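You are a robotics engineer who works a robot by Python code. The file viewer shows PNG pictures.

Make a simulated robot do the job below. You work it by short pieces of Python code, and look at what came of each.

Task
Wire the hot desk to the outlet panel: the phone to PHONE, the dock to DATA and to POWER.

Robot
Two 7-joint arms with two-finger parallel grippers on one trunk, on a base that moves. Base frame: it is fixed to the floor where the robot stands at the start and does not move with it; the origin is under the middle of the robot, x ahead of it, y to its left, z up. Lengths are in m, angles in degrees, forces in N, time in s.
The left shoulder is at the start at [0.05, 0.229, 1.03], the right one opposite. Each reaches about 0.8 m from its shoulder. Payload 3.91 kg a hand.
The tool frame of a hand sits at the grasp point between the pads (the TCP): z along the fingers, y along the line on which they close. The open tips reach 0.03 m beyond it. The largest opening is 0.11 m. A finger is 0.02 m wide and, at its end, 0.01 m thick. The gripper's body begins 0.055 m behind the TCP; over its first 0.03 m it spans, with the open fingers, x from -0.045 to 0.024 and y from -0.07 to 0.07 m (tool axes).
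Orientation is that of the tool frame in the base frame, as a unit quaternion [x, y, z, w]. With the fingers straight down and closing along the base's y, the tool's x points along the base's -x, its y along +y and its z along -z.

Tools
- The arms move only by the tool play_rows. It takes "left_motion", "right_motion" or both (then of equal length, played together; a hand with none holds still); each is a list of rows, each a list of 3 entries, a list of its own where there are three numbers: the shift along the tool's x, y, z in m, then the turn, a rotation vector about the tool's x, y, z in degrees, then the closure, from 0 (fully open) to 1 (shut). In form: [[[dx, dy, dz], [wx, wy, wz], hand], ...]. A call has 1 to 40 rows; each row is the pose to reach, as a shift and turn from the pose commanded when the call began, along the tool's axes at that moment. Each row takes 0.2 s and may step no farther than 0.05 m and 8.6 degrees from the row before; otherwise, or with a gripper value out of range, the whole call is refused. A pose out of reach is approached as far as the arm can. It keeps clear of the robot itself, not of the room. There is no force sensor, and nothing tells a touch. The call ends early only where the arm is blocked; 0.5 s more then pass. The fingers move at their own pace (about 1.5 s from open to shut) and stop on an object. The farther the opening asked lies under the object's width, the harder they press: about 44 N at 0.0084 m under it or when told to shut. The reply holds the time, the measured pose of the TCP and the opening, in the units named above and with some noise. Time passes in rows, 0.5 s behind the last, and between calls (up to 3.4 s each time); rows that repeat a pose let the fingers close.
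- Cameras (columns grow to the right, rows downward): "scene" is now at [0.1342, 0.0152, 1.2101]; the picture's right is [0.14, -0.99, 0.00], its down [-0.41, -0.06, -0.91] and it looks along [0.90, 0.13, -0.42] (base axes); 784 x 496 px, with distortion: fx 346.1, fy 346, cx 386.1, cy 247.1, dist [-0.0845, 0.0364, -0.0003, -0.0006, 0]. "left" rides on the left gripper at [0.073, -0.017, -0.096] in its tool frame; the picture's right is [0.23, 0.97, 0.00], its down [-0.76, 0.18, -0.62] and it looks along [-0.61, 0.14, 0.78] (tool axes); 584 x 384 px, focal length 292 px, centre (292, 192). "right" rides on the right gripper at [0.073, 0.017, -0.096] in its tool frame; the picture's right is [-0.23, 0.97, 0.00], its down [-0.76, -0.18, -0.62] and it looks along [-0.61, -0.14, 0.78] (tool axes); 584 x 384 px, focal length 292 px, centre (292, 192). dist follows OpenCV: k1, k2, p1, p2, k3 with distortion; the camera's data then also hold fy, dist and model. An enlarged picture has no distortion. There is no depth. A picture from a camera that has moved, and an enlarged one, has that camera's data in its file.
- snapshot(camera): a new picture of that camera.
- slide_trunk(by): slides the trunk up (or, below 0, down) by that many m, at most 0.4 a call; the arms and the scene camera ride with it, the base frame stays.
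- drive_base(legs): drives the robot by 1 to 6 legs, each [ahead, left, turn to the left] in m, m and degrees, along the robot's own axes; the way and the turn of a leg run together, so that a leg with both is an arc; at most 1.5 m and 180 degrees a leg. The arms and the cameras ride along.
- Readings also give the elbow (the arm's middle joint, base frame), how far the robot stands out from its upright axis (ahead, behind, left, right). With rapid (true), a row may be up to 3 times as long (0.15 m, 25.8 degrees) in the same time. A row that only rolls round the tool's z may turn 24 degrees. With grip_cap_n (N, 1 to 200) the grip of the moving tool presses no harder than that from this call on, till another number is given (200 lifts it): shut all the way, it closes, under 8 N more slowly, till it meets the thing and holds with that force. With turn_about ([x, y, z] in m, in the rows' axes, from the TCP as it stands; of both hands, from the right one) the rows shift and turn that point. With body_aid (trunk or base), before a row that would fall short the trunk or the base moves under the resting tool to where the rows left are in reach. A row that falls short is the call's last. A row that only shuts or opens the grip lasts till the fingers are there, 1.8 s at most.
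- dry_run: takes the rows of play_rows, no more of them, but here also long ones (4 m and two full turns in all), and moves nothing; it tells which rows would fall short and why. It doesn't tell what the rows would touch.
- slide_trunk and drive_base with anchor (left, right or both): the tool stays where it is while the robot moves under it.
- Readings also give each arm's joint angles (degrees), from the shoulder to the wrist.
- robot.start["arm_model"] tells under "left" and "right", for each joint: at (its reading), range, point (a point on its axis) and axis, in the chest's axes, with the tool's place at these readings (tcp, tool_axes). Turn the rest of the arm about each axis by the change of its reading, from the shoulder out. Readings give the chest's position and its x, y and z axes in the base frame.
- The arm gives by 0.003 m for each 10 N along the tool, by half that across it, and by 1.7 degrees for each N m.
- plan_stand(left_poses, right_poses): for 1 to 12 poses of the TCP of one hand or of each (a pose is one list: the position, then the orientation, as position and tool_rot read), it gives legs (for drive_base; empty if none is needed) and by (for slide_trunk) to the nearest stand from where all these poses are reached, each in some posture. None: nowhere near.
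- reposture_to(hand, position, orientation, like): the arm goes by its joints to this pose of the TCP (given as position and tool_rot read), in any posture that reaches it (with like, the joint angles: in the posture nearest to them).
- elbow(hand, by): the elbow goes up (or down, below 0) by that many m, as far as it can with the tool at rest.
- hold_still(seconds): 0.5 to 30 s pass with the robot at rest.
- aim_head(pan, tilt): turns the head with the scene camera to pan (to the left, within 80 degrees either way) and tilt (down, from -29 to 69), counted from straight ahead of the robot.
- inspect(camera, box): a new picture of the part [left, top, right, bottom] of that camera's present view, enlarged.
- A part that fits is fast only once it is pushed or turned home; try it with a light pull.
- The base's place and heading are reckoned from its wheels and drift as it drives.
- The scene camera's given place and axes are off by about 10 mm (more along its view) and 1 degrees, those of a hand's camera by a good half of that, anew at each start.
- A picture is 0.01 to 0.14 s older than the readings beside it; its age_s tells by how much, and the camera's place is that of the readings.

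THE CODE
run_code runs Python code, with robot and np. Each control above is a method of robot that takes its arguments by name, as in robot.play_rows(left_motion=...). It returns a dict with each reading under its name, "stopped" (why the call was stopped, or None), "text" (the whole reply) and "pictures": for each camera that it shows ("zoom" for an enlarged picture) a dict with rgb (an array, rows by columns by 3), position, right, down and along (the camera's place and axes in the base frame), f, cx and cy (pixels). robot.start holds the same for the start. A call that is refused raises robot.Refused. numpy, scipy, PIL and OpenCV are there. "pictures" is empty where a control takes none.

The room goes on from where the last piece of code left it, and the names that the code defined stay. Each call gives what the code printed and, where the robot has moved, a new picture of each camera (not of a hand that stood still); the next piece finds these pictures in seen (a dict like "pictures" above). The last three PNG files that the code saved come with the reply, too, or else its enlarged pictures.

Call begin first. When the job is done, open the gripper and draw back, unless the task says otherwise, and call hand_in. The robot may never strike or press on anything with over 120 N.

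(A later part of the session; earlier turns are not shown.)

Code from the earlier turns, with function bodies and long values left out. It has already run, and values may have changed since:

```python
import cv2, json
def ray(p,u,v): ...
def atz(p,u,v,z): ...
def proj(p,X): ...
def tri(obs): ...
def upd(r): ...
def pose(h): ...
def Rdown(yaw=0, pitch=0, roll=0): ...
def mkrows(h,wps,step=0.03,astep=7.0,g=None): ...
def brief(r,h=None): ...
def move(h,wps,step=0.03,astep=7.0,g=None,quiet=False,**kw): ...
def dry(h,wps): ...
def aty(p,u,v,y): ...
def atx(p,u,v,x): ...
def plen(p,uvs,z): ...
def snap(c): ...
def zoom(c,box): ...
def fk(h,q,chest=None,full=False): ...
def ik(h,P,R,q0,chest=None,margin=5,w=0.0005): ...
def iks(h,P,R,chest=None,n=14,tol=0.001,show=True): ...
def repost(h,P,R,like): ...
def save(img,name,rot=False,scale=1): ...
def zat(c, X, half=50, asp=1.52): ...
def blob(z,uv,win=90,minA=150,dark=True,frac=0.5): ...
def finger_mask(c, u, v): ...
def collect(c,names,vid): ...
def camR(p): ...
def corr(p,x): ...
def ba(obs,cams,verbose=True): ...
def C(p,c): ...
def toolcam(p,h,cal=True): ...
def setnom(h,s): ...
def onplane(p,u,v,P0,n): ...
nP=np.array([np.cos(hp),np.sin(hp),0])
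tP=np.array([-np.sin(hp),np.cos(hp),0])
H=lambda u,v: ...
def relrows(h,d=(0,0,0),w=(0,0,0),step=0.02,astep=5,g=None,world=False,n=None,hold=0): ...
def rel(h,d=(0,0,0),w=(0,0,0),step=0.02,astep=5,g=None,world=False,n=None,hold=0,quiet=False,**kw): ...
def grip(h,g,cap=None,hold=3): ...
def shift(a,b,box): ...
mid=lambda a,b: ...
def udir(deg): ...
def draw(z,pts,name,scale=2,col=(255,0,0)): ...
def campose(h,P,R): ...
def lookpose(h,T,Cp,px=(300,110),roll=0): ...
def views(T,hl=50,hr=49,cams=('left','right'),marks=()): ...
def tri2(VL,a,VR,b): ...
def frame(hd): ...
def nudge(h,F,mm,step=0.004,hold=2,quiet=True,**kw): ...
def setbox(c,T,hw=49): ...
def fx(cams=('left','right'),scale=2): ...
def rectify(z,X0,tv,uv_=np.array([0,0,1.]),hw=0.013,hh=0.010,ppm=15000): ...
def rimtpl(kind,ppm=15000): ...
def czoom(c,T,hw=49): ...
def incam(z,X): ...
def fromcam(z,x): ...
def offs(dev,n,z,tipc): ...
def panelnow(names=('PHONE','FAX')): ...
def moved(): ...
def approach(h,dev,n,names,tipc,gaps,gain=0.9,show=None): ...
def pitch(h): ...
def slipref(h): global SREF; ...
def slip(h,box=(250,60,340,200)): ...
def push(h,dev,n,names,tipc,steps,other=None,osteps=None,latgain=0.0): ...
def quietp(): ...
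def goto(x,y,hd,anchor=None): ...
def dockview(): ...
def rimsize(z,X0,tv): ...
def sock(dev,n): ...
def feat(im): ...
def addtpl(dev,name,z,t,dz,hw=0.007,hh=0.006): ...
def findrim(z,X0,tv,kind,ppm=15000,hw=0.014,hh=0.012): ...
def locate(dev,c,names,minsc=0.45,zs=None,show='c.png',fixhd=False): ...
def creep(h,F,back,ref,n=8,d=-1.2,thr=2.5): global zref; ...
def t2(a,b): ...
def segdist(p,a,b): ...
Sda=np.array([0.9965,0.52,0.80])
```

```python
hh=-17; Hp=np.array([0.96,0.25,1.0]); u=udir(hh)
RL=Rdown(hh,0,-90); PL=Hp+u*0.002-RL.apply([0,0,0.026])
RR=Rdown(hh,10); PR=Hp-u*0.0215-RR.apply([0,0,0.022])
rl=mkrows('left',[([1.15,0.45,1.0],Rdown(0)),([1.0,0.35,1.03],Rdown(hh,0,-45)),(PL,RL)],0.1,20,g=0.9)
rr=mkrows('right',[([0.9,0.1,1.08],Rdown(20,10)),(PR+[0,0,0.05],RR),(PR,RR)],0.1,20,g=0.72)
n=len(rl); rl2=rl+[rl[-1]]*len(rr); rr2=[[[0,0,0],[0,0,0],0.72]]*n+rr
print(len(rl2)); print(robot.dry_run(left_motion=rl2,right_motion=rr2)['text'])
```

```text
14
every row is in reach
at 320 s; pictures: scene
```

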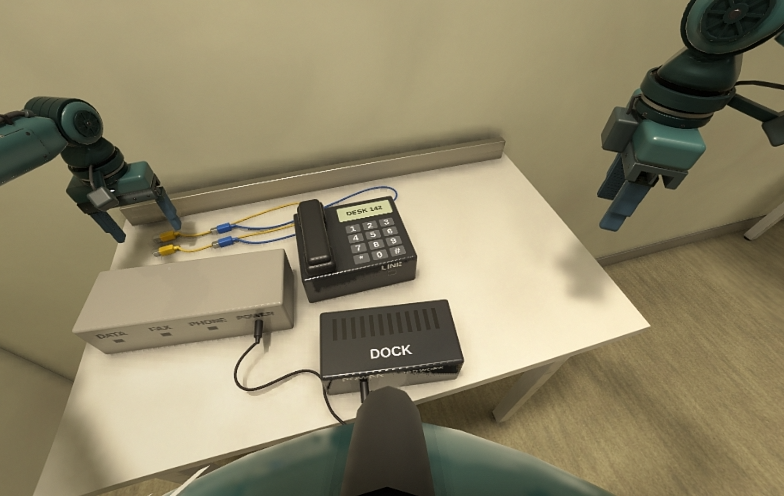

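```python
def plugedges(F0,R,flat):
    # F0: centre of body's front face; R columns: axis, left, up ; flat: wide side horizontal
    def box(a0,a1,w,h):
        if not flat: w,h=h,w
        c=[F0+R@np.array([a,s*w/2,t*h/2]) for a in(a0,a1) for s,t in((1,1),(-1,1),(-1,-1),(1,-1))]
        return [(c[i],c[(i+1)%4]) for i in range(4)]+[(c[4+i],c[4+(i+1)%4]) for i in range(4)]+[(c[i],c[i+4]) for i in range(4)]
    return box(-0.026,0,0.016,0.012)+box(0,0.011,0.012,0.008)+[(F0+R@np.array([0.013,0,0]),F0+R@np.array([-0.036,0,0]))]
def drawl(z,segs,name,scale=2,pts=()):
    im=cv2.resize(z['rgb'],None,fx=scale,fy=scale,interpolation=cv2.INTER_CUBIC)
    f=lambda X:tuple(int(round(v*16)) for v in((proj(z,X)+0.5)*scale-0.5))
    for a,b in segs: cv2.line(im,f(a),f(b),(255,0,0),1,cv2.LINE_AA,4)
    for X in pts: cv2.drawMarker(im,tuple(v//16 for v in f(X)),(0,255,0),cv2.MARKER_CROSS,12,1)
    save(im,name)
F0=np.array([1.1837,0.3853,0.770]); ya=95.5
tgt=F0+0.0015*udir(ya); tgt[2]=0.797
r=move('left',[([1.19,0.42,0.86],Rdown(60)),(tgt+[0,0,0.04],Rdown(ya)),(tgt+[0,0,0.018],Rdown(ya))],g=0.77,step=0.015,quiet=True); r=rel('left',hold=3)
P,R=pose('left'); print(P-tgt)
z=czoom('left',F0,80); drawl(z,plugedges(F0,frame(ya).T,False),'a.png')
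```

```text
left [1.184, 0.3891, 0.8171] [0.74, -0.673, 0.0, 0.0] w 0.0253 q [70.9, 43.2, -78.1, 65.7, 77.9, -83.1, 134.8] el [0.9435, 0.5614, 1.0477]
t 325.0 stopped None base [0.548, 0.2381, -17.4] chest [0.5481, 0.2397, 1.1228]
[0.0004 0.0023 0.0201]
at 325 s; pictures: scene, left, a.png
```

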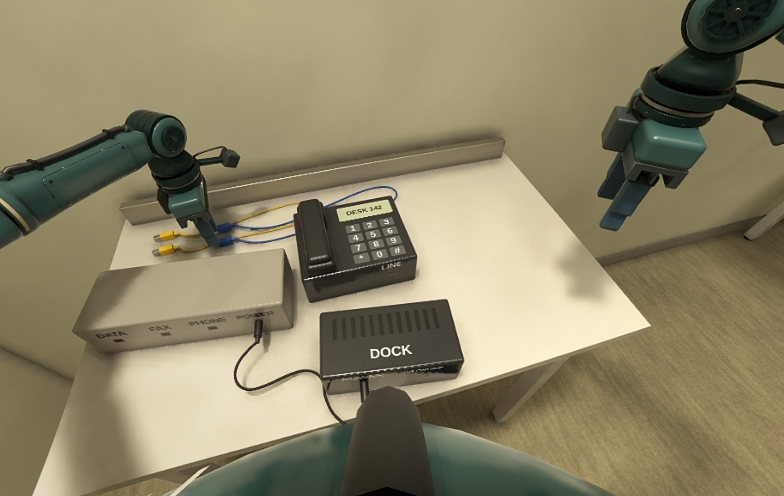

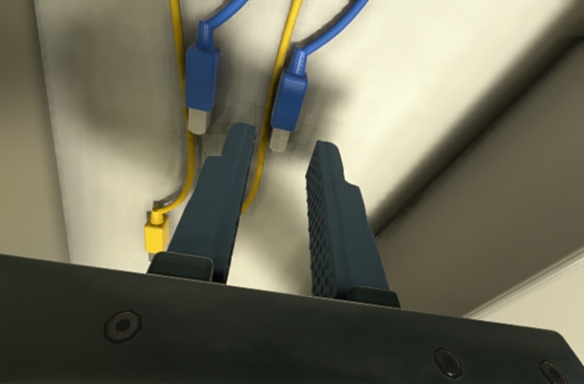

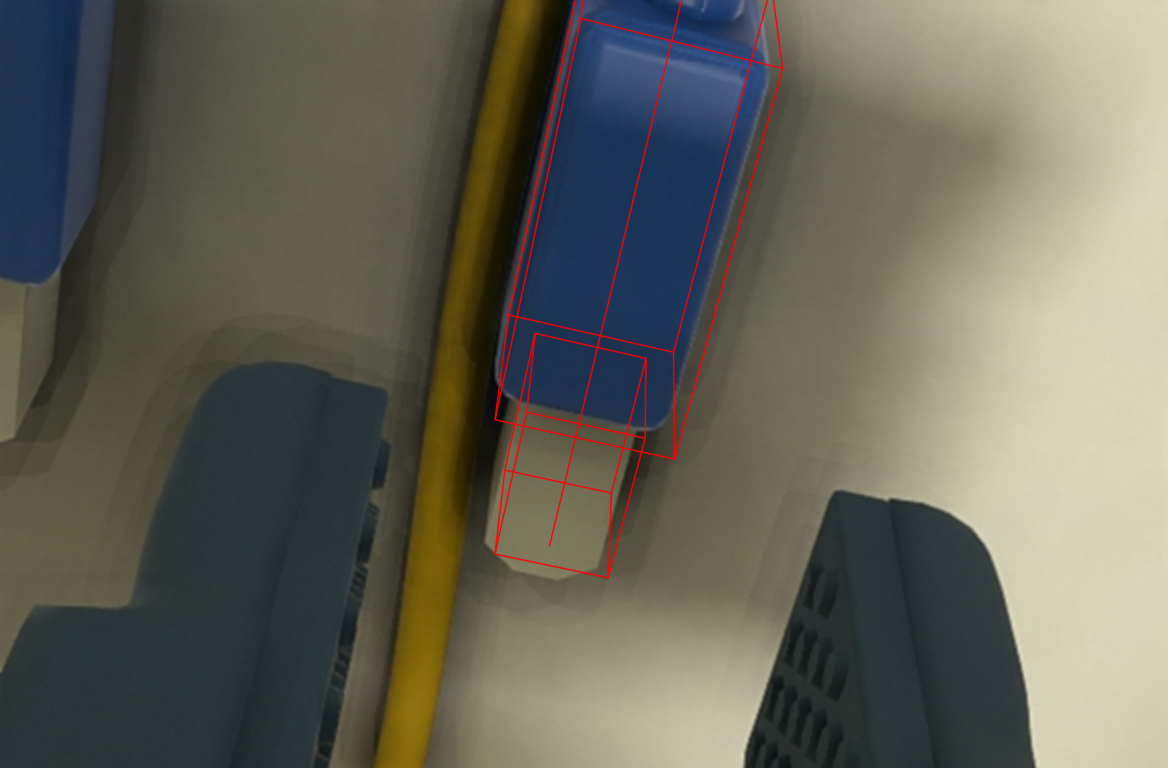

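```python
r=rel('left',[0.004,-0.0005,0.020],step=0.004,hold=2)
z=czoom('left',F0,80); drawl(z,plugedges(F0-0.0012*udir(ya),frame(ya).T,False),'a.png')
```

```text
left [1.1838, 0.3842, 0.797] [0.74, -0.673, 0.0, 0.0] w 0.0253 q [69.8, 41.8, -80.0, 63.6, 78.1, -80.2, 134.5] el [0.943, 0.5542, 1.0432]
t 326.7 stopped None base [0.548, 0.2381, -17.4] chest [0.5481, 0.2397, 1.1234]
at 327 s; pictures: scene, left, a.png
```

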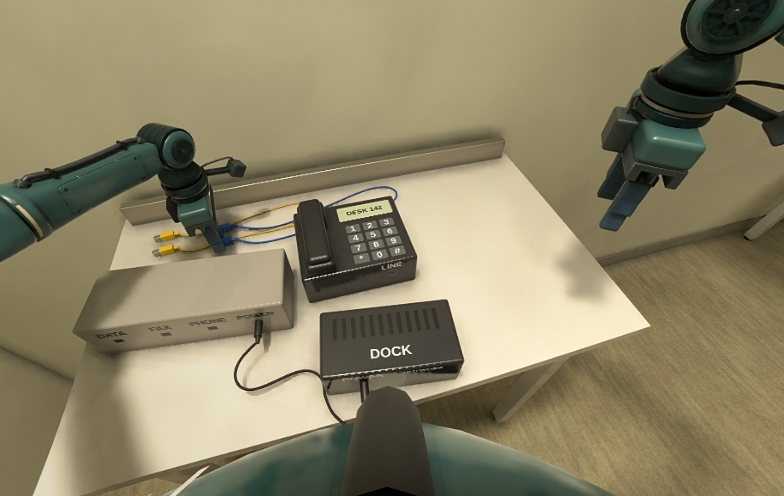

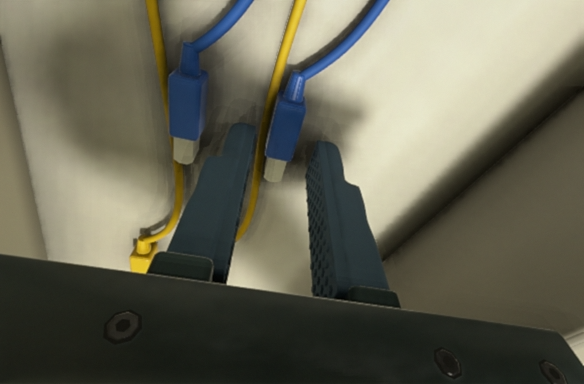

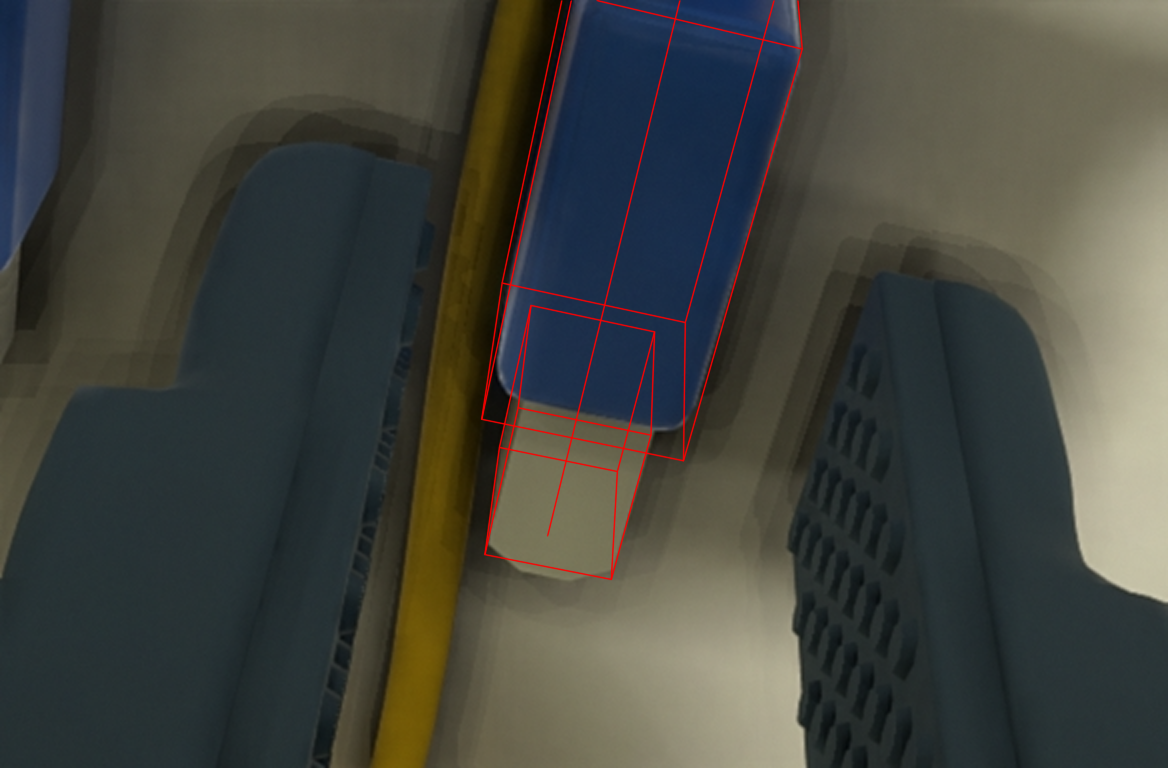

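```python
Fr=frame(ya)
for uv in[(430,170),(880,272),(790,530)]: print(Fr@(atz(z,*H(*uv),0.767)-F0+0.0012*udir(ya))*1000)
r=grip('left',1.0,cap=200,hold=5)
r=rel('left',[0,0,-0.015],step=0.004,hold=1)
z=zoom('left',[215,65,355,205]); save(z,'a.png',scale=2)
```

```text
[ -9.1674 -11.5996  -3.    ]
[-9.0297 16.0618 -3.    ]
[10.8544 15.8438 -3.    ]
left [1.1837, 0.3841, 0.7971] [0.74, -0.673, 0.0, 0.0] w 0.0106 q [69.8, 41.8, -80.0, 63.6, 78.1, -80.2, 134.5] el [0.943, 0.5542, 1.0432]
t 328.5 stopped None base [0.548, 0.2381, -17.4] chest [0.5481, 0.2397, 1.1234]
left [1.1847, 0.3835, 0.8116] [0.74, -0.673, 0.0, 0.0] w 0.0106 q [70.9, 42.3, -79.5, 64.4, 78.3, -81.8, 134.7] el [0.9446, 0.5563, 1.0494]
t 330.0 stopped None base [0.548, 0.2381, -17.4] chest [0.5481, 0.2397, 1.1234]
at 330 s; pictures: scene, left, a.png
```

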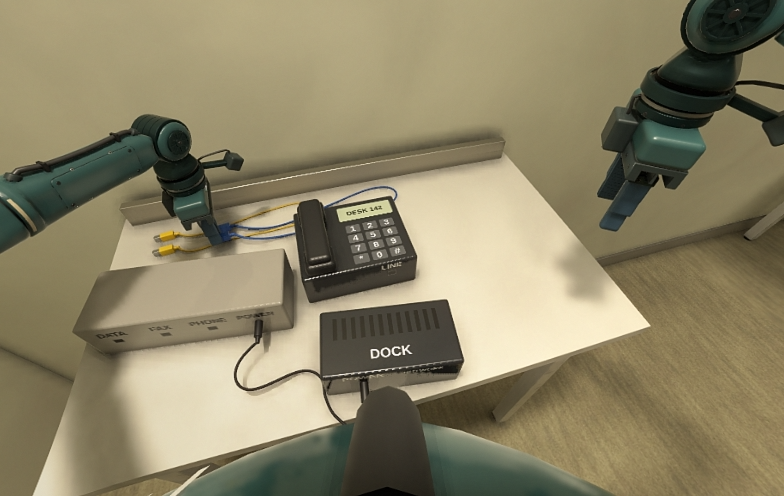

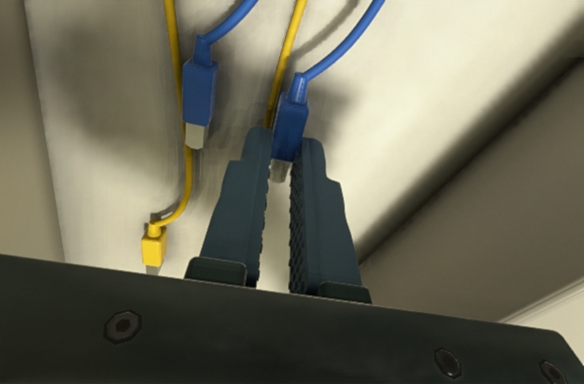

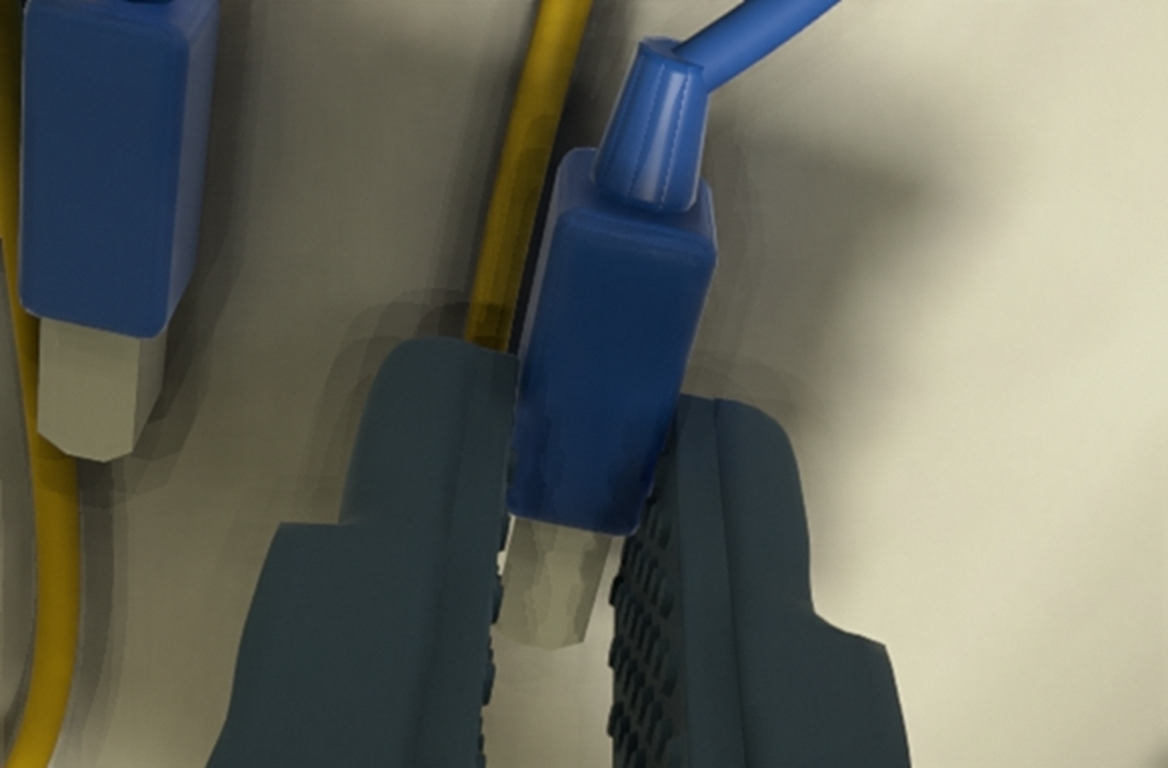

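```python
ZREF=z
r=move('left',[([1.18,0.40,0.87],None),([1.15,0.50,0.98],Rdown(70))],step=0.012,astep=4)
z=zoom('scene',[130,150,430,300]); save(z,'a.png')
```

```text
left [1.151, 0.5017, 0.9773] [-0.573, 0.82, 0.001, 0.001] w 0.0106 q [83.4, 63.2, -72.7, 80.7, 85.0, -100.9, 104.1] el [0.8948, 0.6528, 1.1122]
t 334.4 stopped None base [0.548, 0.2381, -17.4] chest [0.5478, 0.2388, 1.1248]
at 334 s; pictures: scene, left, a.png
```

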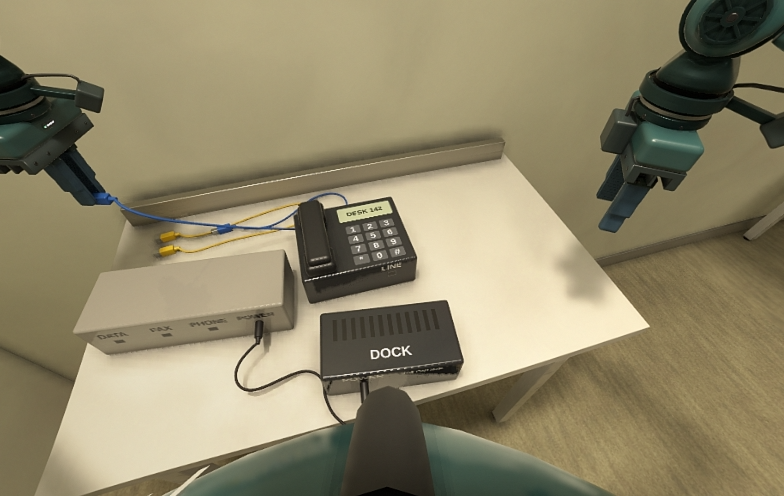

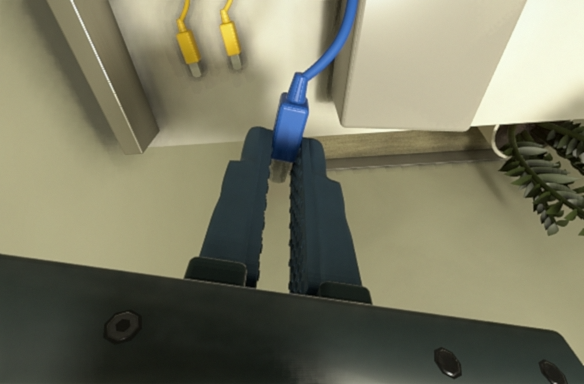

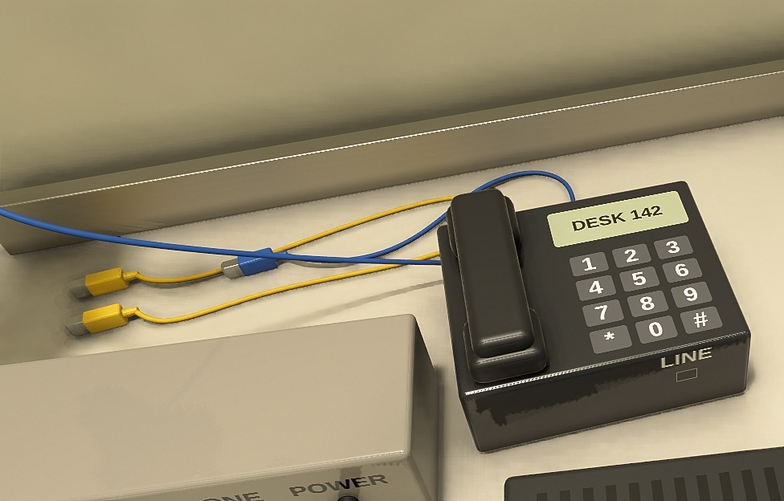

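```python
r=move('left',[([1.08,0.55,1.03],Rdown(40)),([1.02,0.53,1.03],Rdown(0))],step=0.012,astep=4)
r=goto(0.545,0.335,2,anchor='left')
r=upd(robot.aim_head(pan=8,tilt=46))
```

```text
left [1.0181, 0.5283, 1.0323] [-0.002, 1.0, 0.0, 0.001] w 0.0106 q [83.7, 84.5, -65.1, 111.7, 96.5, -107.5, 45.9] el [0.8054, 0.7199, 1.1278]
t 338.6 stopped None base [0.548, 0.2381, -17.4] chest [0.5478, 0.2388, 1.1248]
left [1.0162, 0.5314, 1.0306] [-0.005, 1.0, 0.0, -0.002] w 0.0106 q [89.1, 38.4, -72.3, 95.0, 91.0, -107.2, 54.9] el [0.8359, 0.7544, 1.1319]
right [0.9881, 0.0782, 1.0015] [-0.59, 0.808, -0.001, 0.002] w 0.0494 q [112.6, 58.5, -107.2, 108.2, 101.6, -88.4, -22.2] el [0.7816, -0.1399, 1.1941]
t 342.2 stopped None base [0.5471, 0.3343, 2.5] chest [0.5452, 0.3351, 1.1306]
at 343 s; pictures: scene, right, left
```

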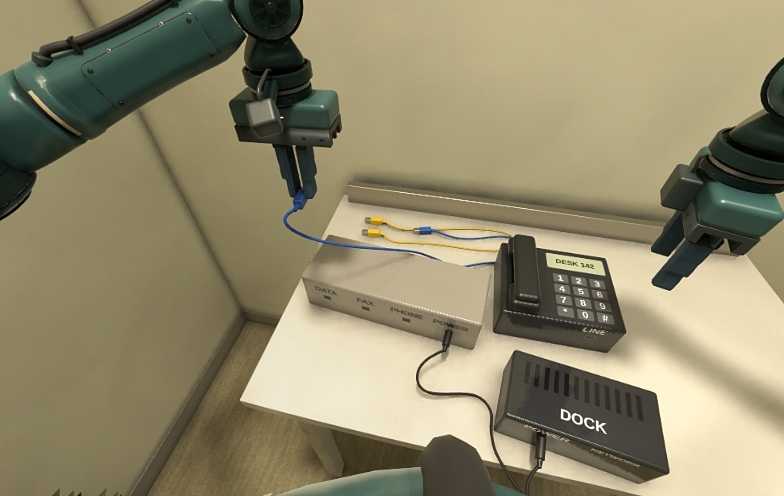

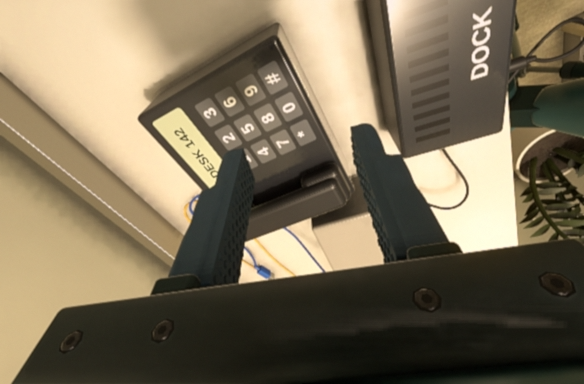

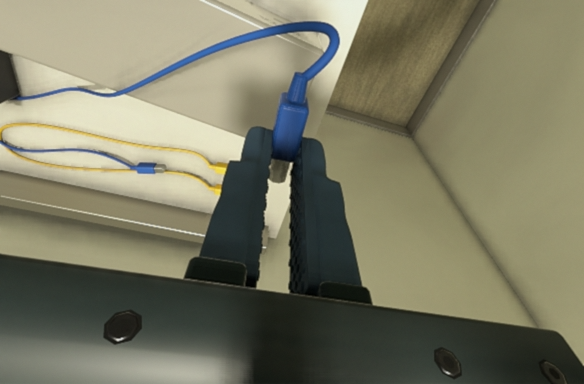

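```python
Hp=np.array([1.0,0.45,1.01]); hh=0; u=udir(hh)
RL=Rdown(hh,0,-90); PL=Hp+u*0.001-RL.apply([0,0,0.027])
w=[([1.01,0.50,1.03],Rdown(0,0,-45)),(PL,RL)]
dry('left',w); r=move('left',w,step=0.015,astep=5)
RR=Rdown(hh,10); PR=Hp-u*0.0225-RR.apply([0,0,0.022])
w=[([0.96,0.25,1.09],Rdown(25,10)),(PR+[-0.01,-0.04,0.05],RR)]
dry('right',w+[(PR+[0,0,0.05],RR),(PR,RR)]); r=move('right',w,g=0.7)
```

```text
every row is in reach
left [0.9998, 0.4786, 1.0097] [-0.002, 0.707, -0.707, -0.001] w 0.0106 q [39.7, 47.3, -40.6, 94.0, 144.2, -62.8, 10.1] el [0.7282, 0.7895, 0.9717]
t 347.3 stopped None base [0.547, 0.3344, 2.5] chest [0.5451, 0.3347, 1.1316]
every row is in reach
right [0.9642, 0.4098, 1.0813] [0.0, 0.996, 0.0, 0.086] w 0.0333 q [122.4, 3.8, -102.2, 87.9, 113.1, -81.4, 82.2] el [0.8696, 0.1195, 1.2926]
t 350.4 stopped None base [0.547, 0.3344, 2.5] chest [0.5459, 0.3358, 1.1309]
at 350 s; pictures: scene, right, left
```

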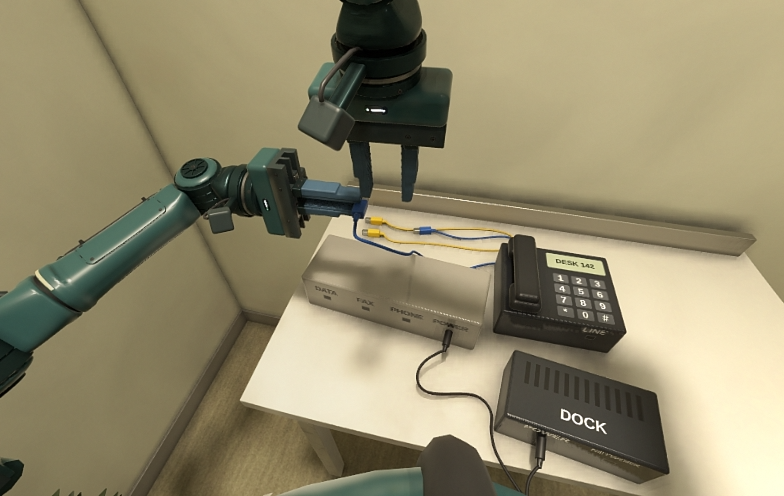

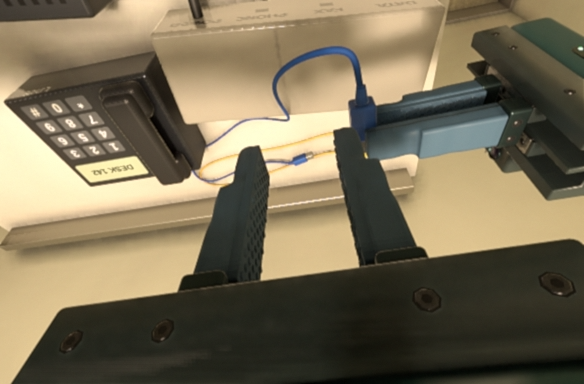

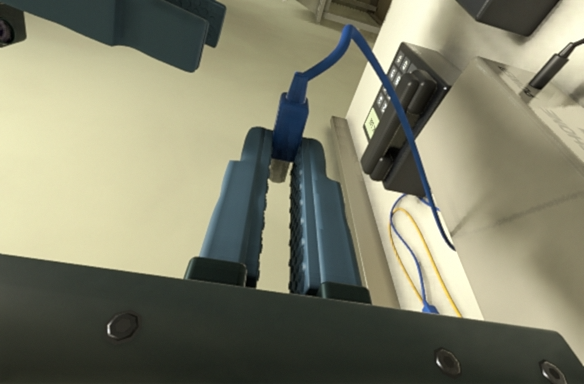

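```python
r=move('right',[(PR+[-0.006,0,0.05],RR),(PR+[-0.006,0,0.025],RR)],step=0.012); upd(robot.hold_still(seconds=0.5))
VR=czoom('right',Hp+[-0.012,0,0],80); VL=czoom('left',Hp+[-0.012,0,0.008],90)
ed=plugedges(Hp,frame(hh).T,True); drawl(VR,ed,'a.png'); drawl(VL,ed,'b.png')
```

```text
right [0.9682, 0.4496, 1.0553] [-0.001, 0.996, 0.001, 0.087] w 0.0333 q [119.9, -3.7, -103.6, 81.2, 112.3, -79.4, 82.6] el [0.8714, 0.1565, 1.2808]
t 352.8 stopped None base [0.547, 0.3344, 2.5] chest [0.5457, 0.336, 1.1308]
at 353 s; pictures: scene, right, a.png, b.png
```

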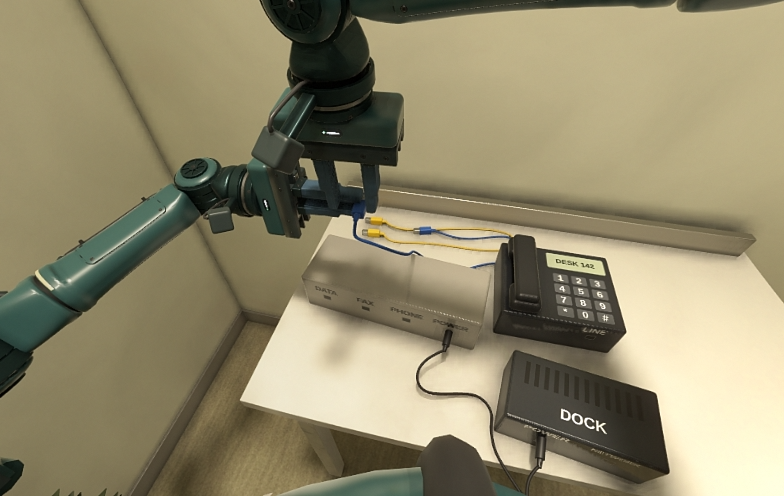

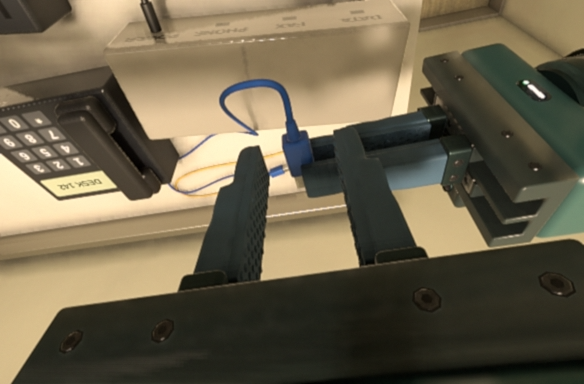

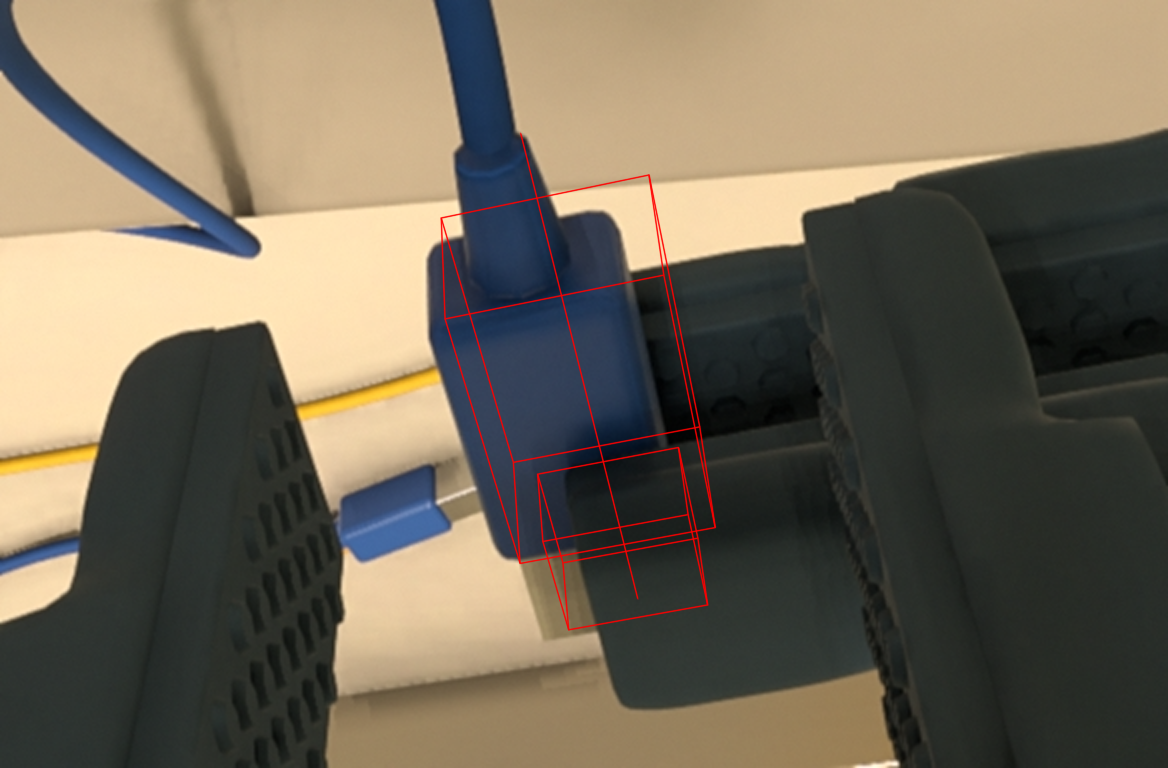

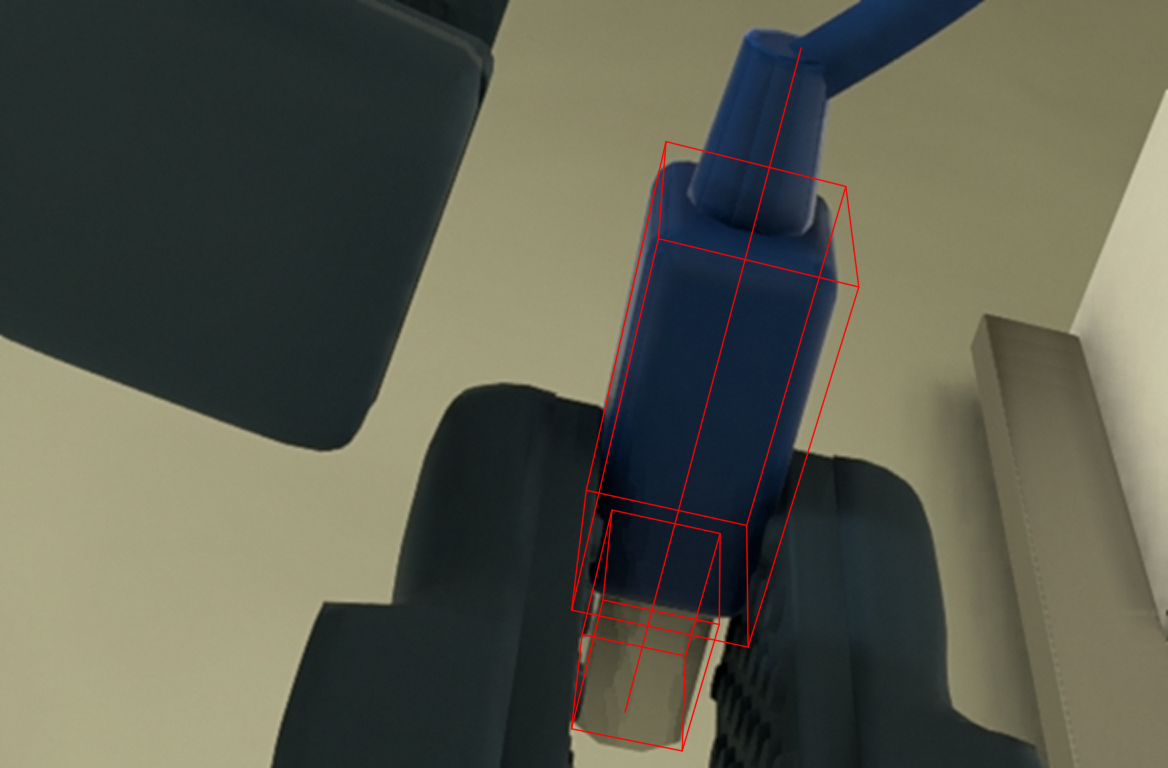

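```python
E,e=tri([(VR,*H(490,158)),(VL,*H(784,47))]); print('relief end',E,e, E-Hp)
PR2=np.array([0.9715,E[1],0])+[0,0,E[2]+0.0235]
r=move('right',[(PR2+[-0.001,0,0.012],RR),(PR2,RR)],step=0.004); r=rel('right',hold=1,quiet=True)
VR=czoom('right',Hp+[-0.012,0,0],80); VL=czoom('left',Hp+[-0.012,0,0.0],90)
drawl(VR,[],'a.png'); drawl(VL,[],'b.png')
z=zoom('scene',[300,150,400,240]); save(z,'c.png')
```

```text
relief end [0.965  0.4476 1.0107] [4.917997518971929e-05, 4.9179975189749975e-05] [-0.035  -0.0024  0.0007]
right [0.9709, 0.4471, 1.0359] [-0.001, 0.996, 0.001, 0.087] w 0.0333 q [118.0, -3.3, -105.0, 82.5, 110.4, -77.5, 83.4] el [0.875, 0.1555, 1.2714]
t 355.0 stopped None base [0.547, 0.3344, 2.5] chest [0.5458, 0.336, 1.1308]
at 356 s; pictures: scene, right, a.png, b.png, c.png
```

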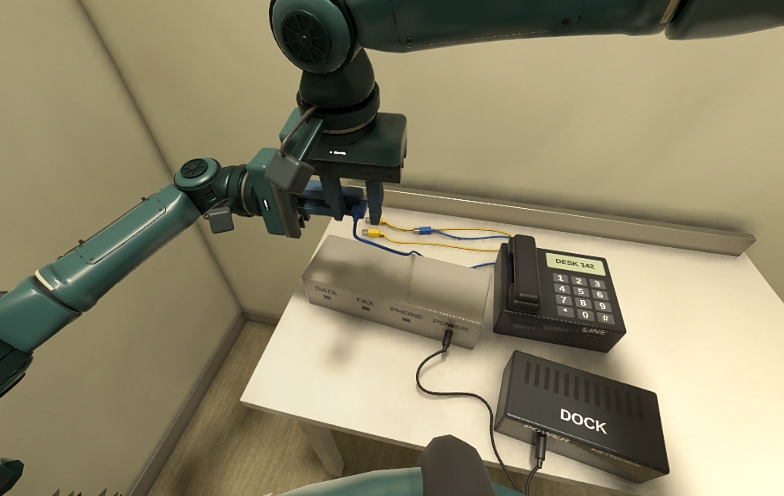

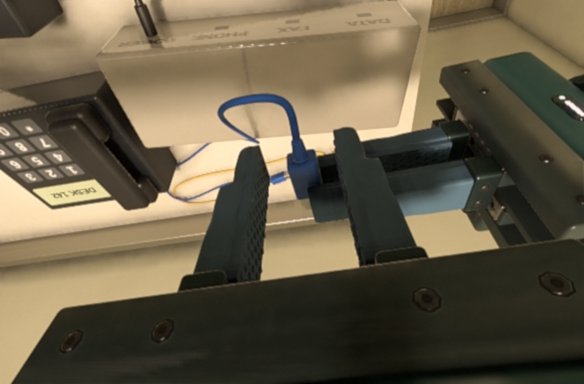

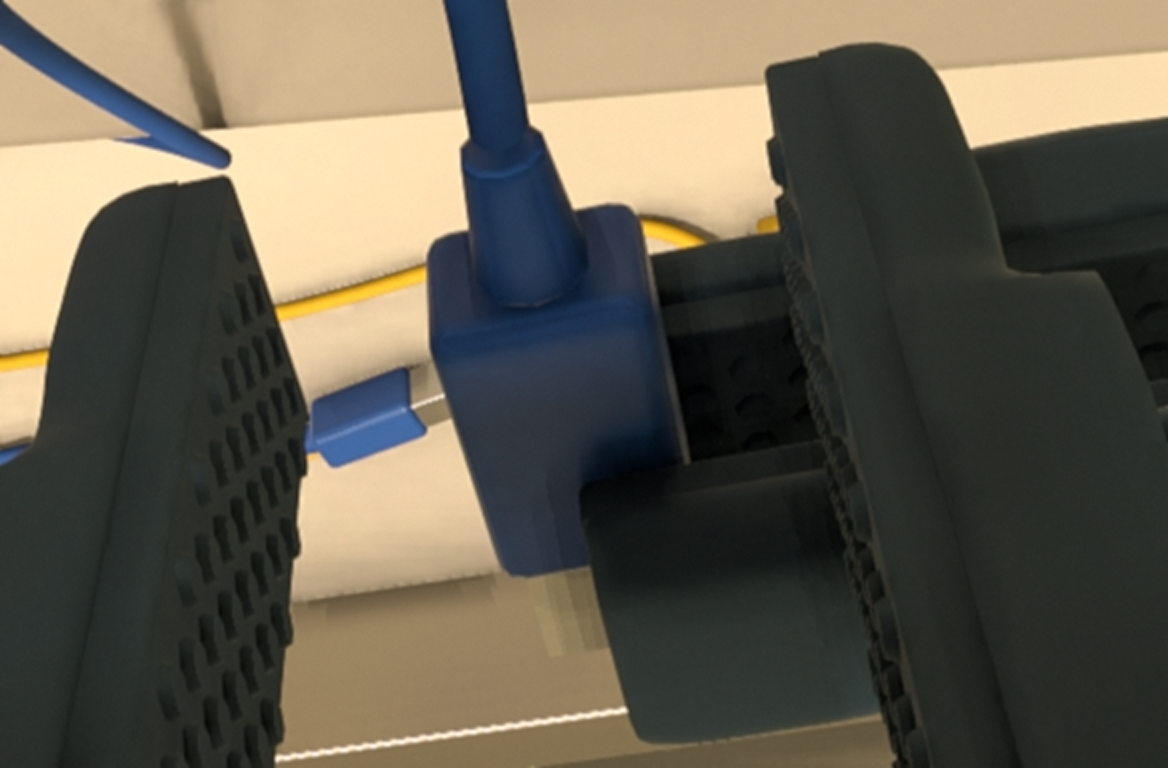

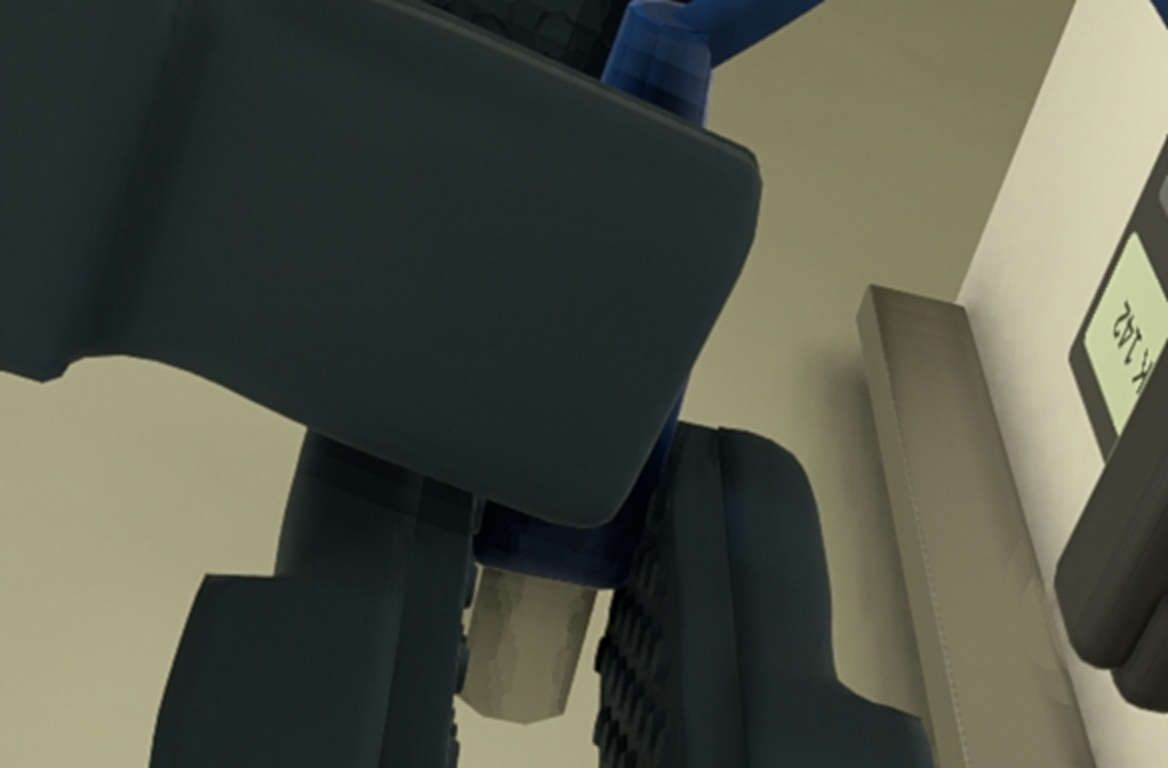

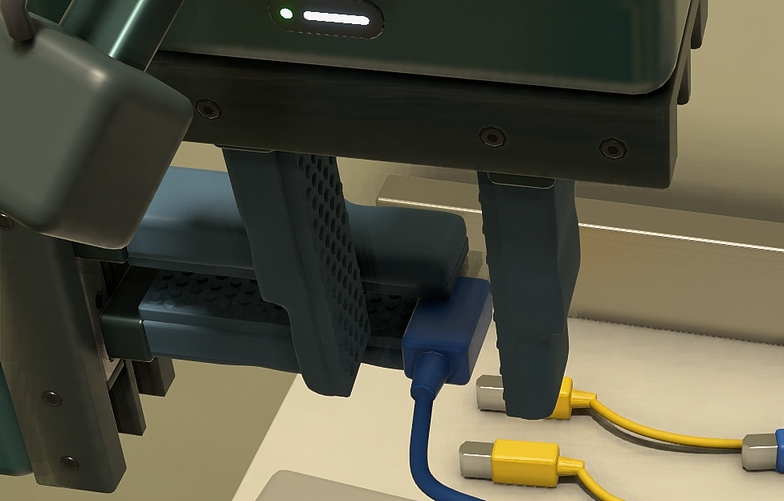

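```python
print('R finger corners',aty(VL,*H(600,532),0.4471+0.0167+0.009),aty(VL,*H(765,160),0.4471+0.0167+0.003),'L finger rear',aty(VL,*H(680,422),0.4486))
r=rel('right',[0.0025,0,-0.0022],world=True,hold=2)
r=grip('right',1.0,cap=200,hold=4)
z=zoom('scene',[300,150,400,240]); save(z,'a.png')
```

```text
R finger corners [0.9853 0.4728 1.0097] [0.9652 0.4668 1.0059] L finger rear [0.9899 0.4486 1.0032]
right [0.9721, 0.4472, 1.0347] [-0.001, 0.996, 0.001, 0.086] w 0.0333 q [117.7, -3.3, -105.2, 82.3, 110.2, -77.4, 83.2] el [0.8758, 0.1547, 1.2671]
t 356.2 stopped None base [0.547, 0.3344, 2.5] chest [0.5457, 0.336, 1.1308]
right [0.9721, 0.4476, 1.0347] [-0.001, 0.996, 0.002, 0.086] w 0.0134 q [117.7, -3.3, -105.1, 82.3, 110.2, -77.3, 83.1] el [0.8758, 0.1547, 1.2671]
t 357.8 stopped None base [0.547, 0.3344, 2.5] chest [0.5457, 0.336, 1.1308]
at 358 s; pictures: scene, right, a.png
```

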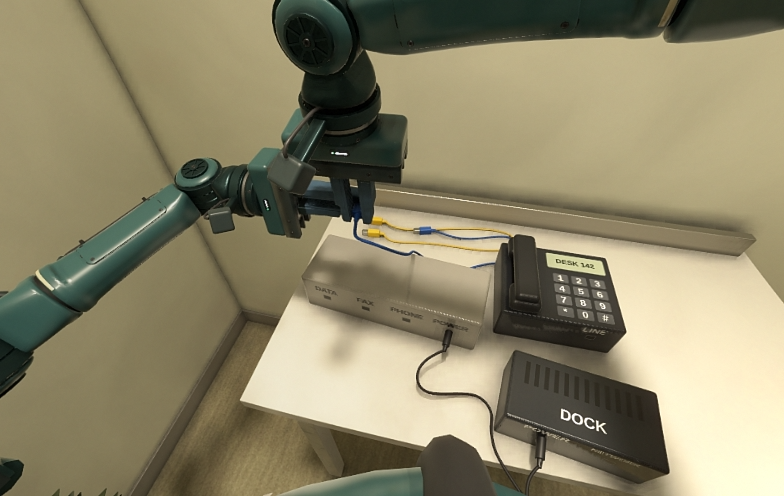

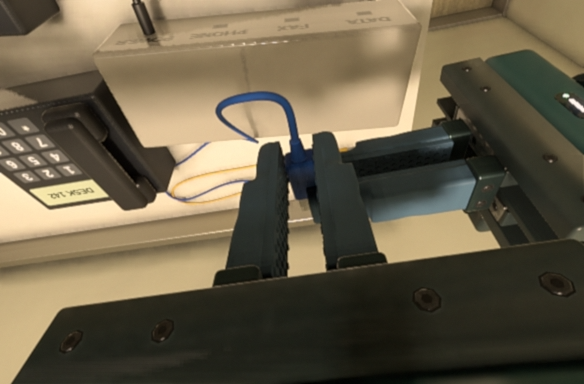

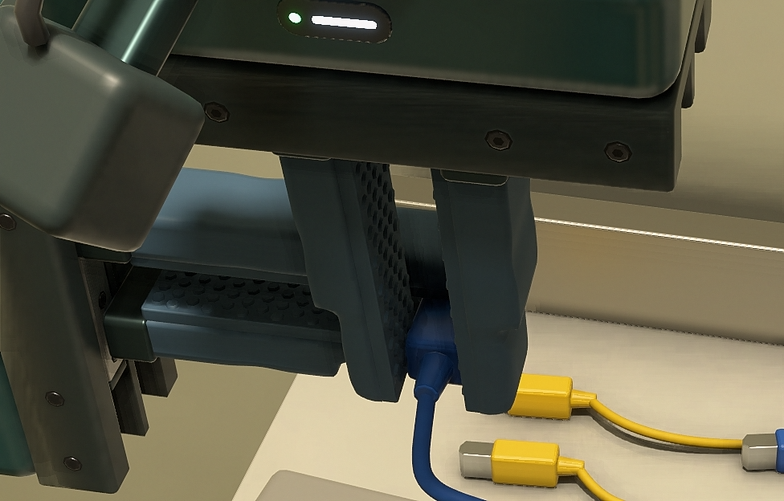

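```python
r=grip('left',0.7,hold=3)
r=rel('left',[0.004,0.03,0],world=True,step=0.008,quiet=True)
r=rel('left',[0.02,0.04,0],world=True,step=0.015,g=0.3); upd(robot.hold_still(seconds=0.7))
VR=czoom('right',Hp+[-0.005,-0.002,0],60); VL=czoom('left',Hp+[-0.008,-0.002,0.0],55)
drawl(VR,[],'a.png'); drawl(VL,[],'b.png')
```

```text
left [1.0005, 0.4769, 1.0095] [-0.002, 0.708, -0.706, -0.001] w 0.0325 q [40.0, 47.3, -40.6, 94.3, 144.1, -62.7, 10.6] el [0.7281, 0.7907, 0.9714]
t 359.2 stopped None base [0.547, 0.3344, 2.5] chest [0.5457, 0.336, 1.1308]
left [1.0231, 0.5455, 1.0115] [-0.002, 0.708, -0.706, -0.001] w 0.0774 q [41.0, 48.0, -35.2, 82.6, 145.5, -75.7, 8.8] el [0.7298, 0.7937, 0.9791]
t 361.7 stopped None base [0.547, 0.3344, 2.5] chest [0.5457, 0.336, 1.1306]
at 362 s; pictures: scene, left, a.png, b.png
```

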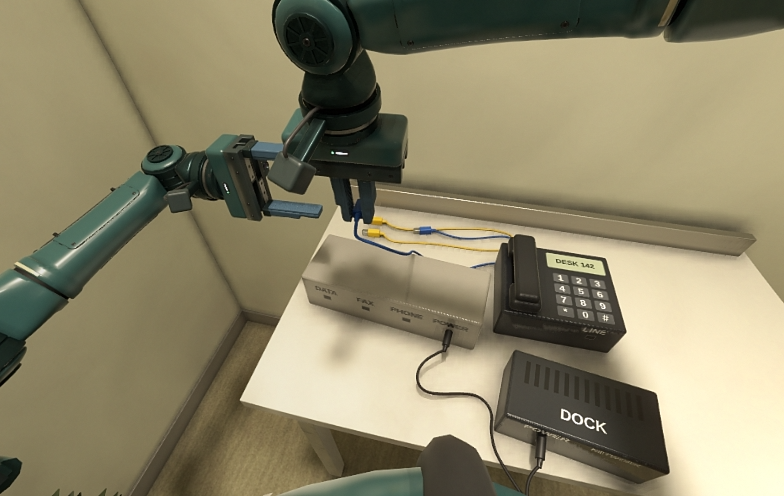

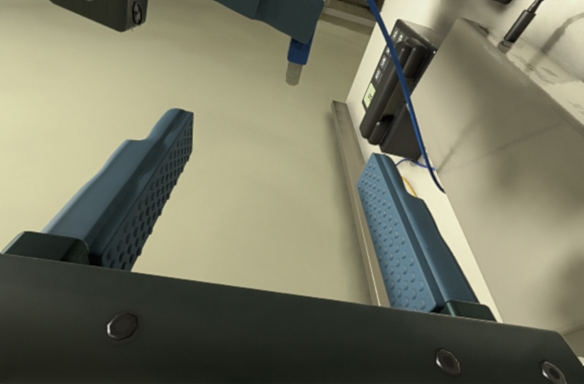

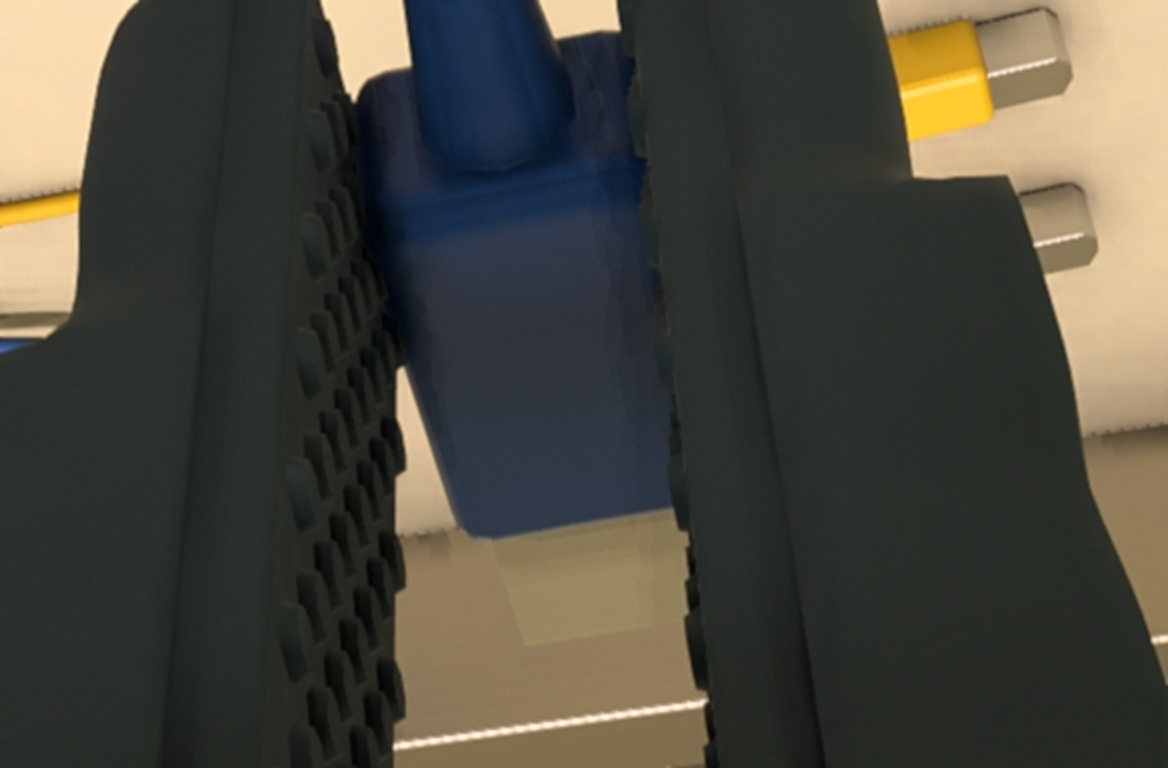

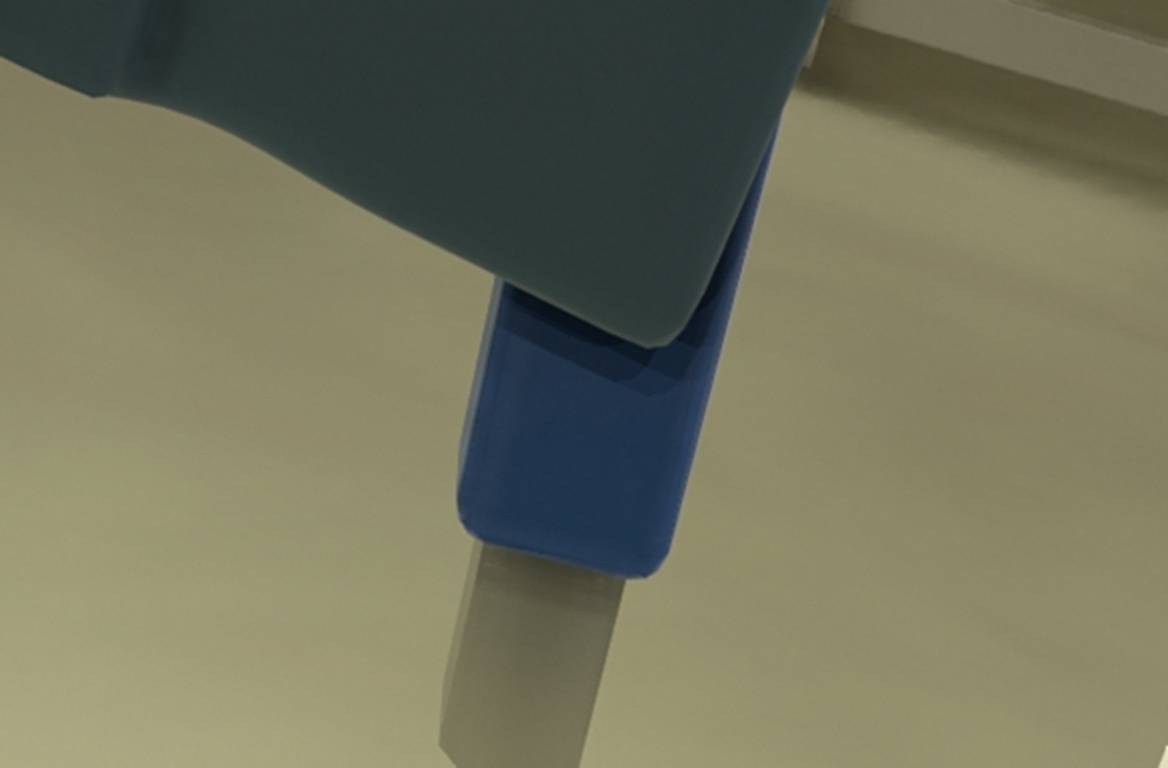

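```python
VL=czoom('left',Hp+[0.001,0.004,0.0],60); drawl(VL,[],'b.png')
VR=czoom('right',Hp+[0.005,-0.002,0],49); drawl(VR,[],'a.png')
```

```text
at 362 s; pictures: b.png, a.png
```

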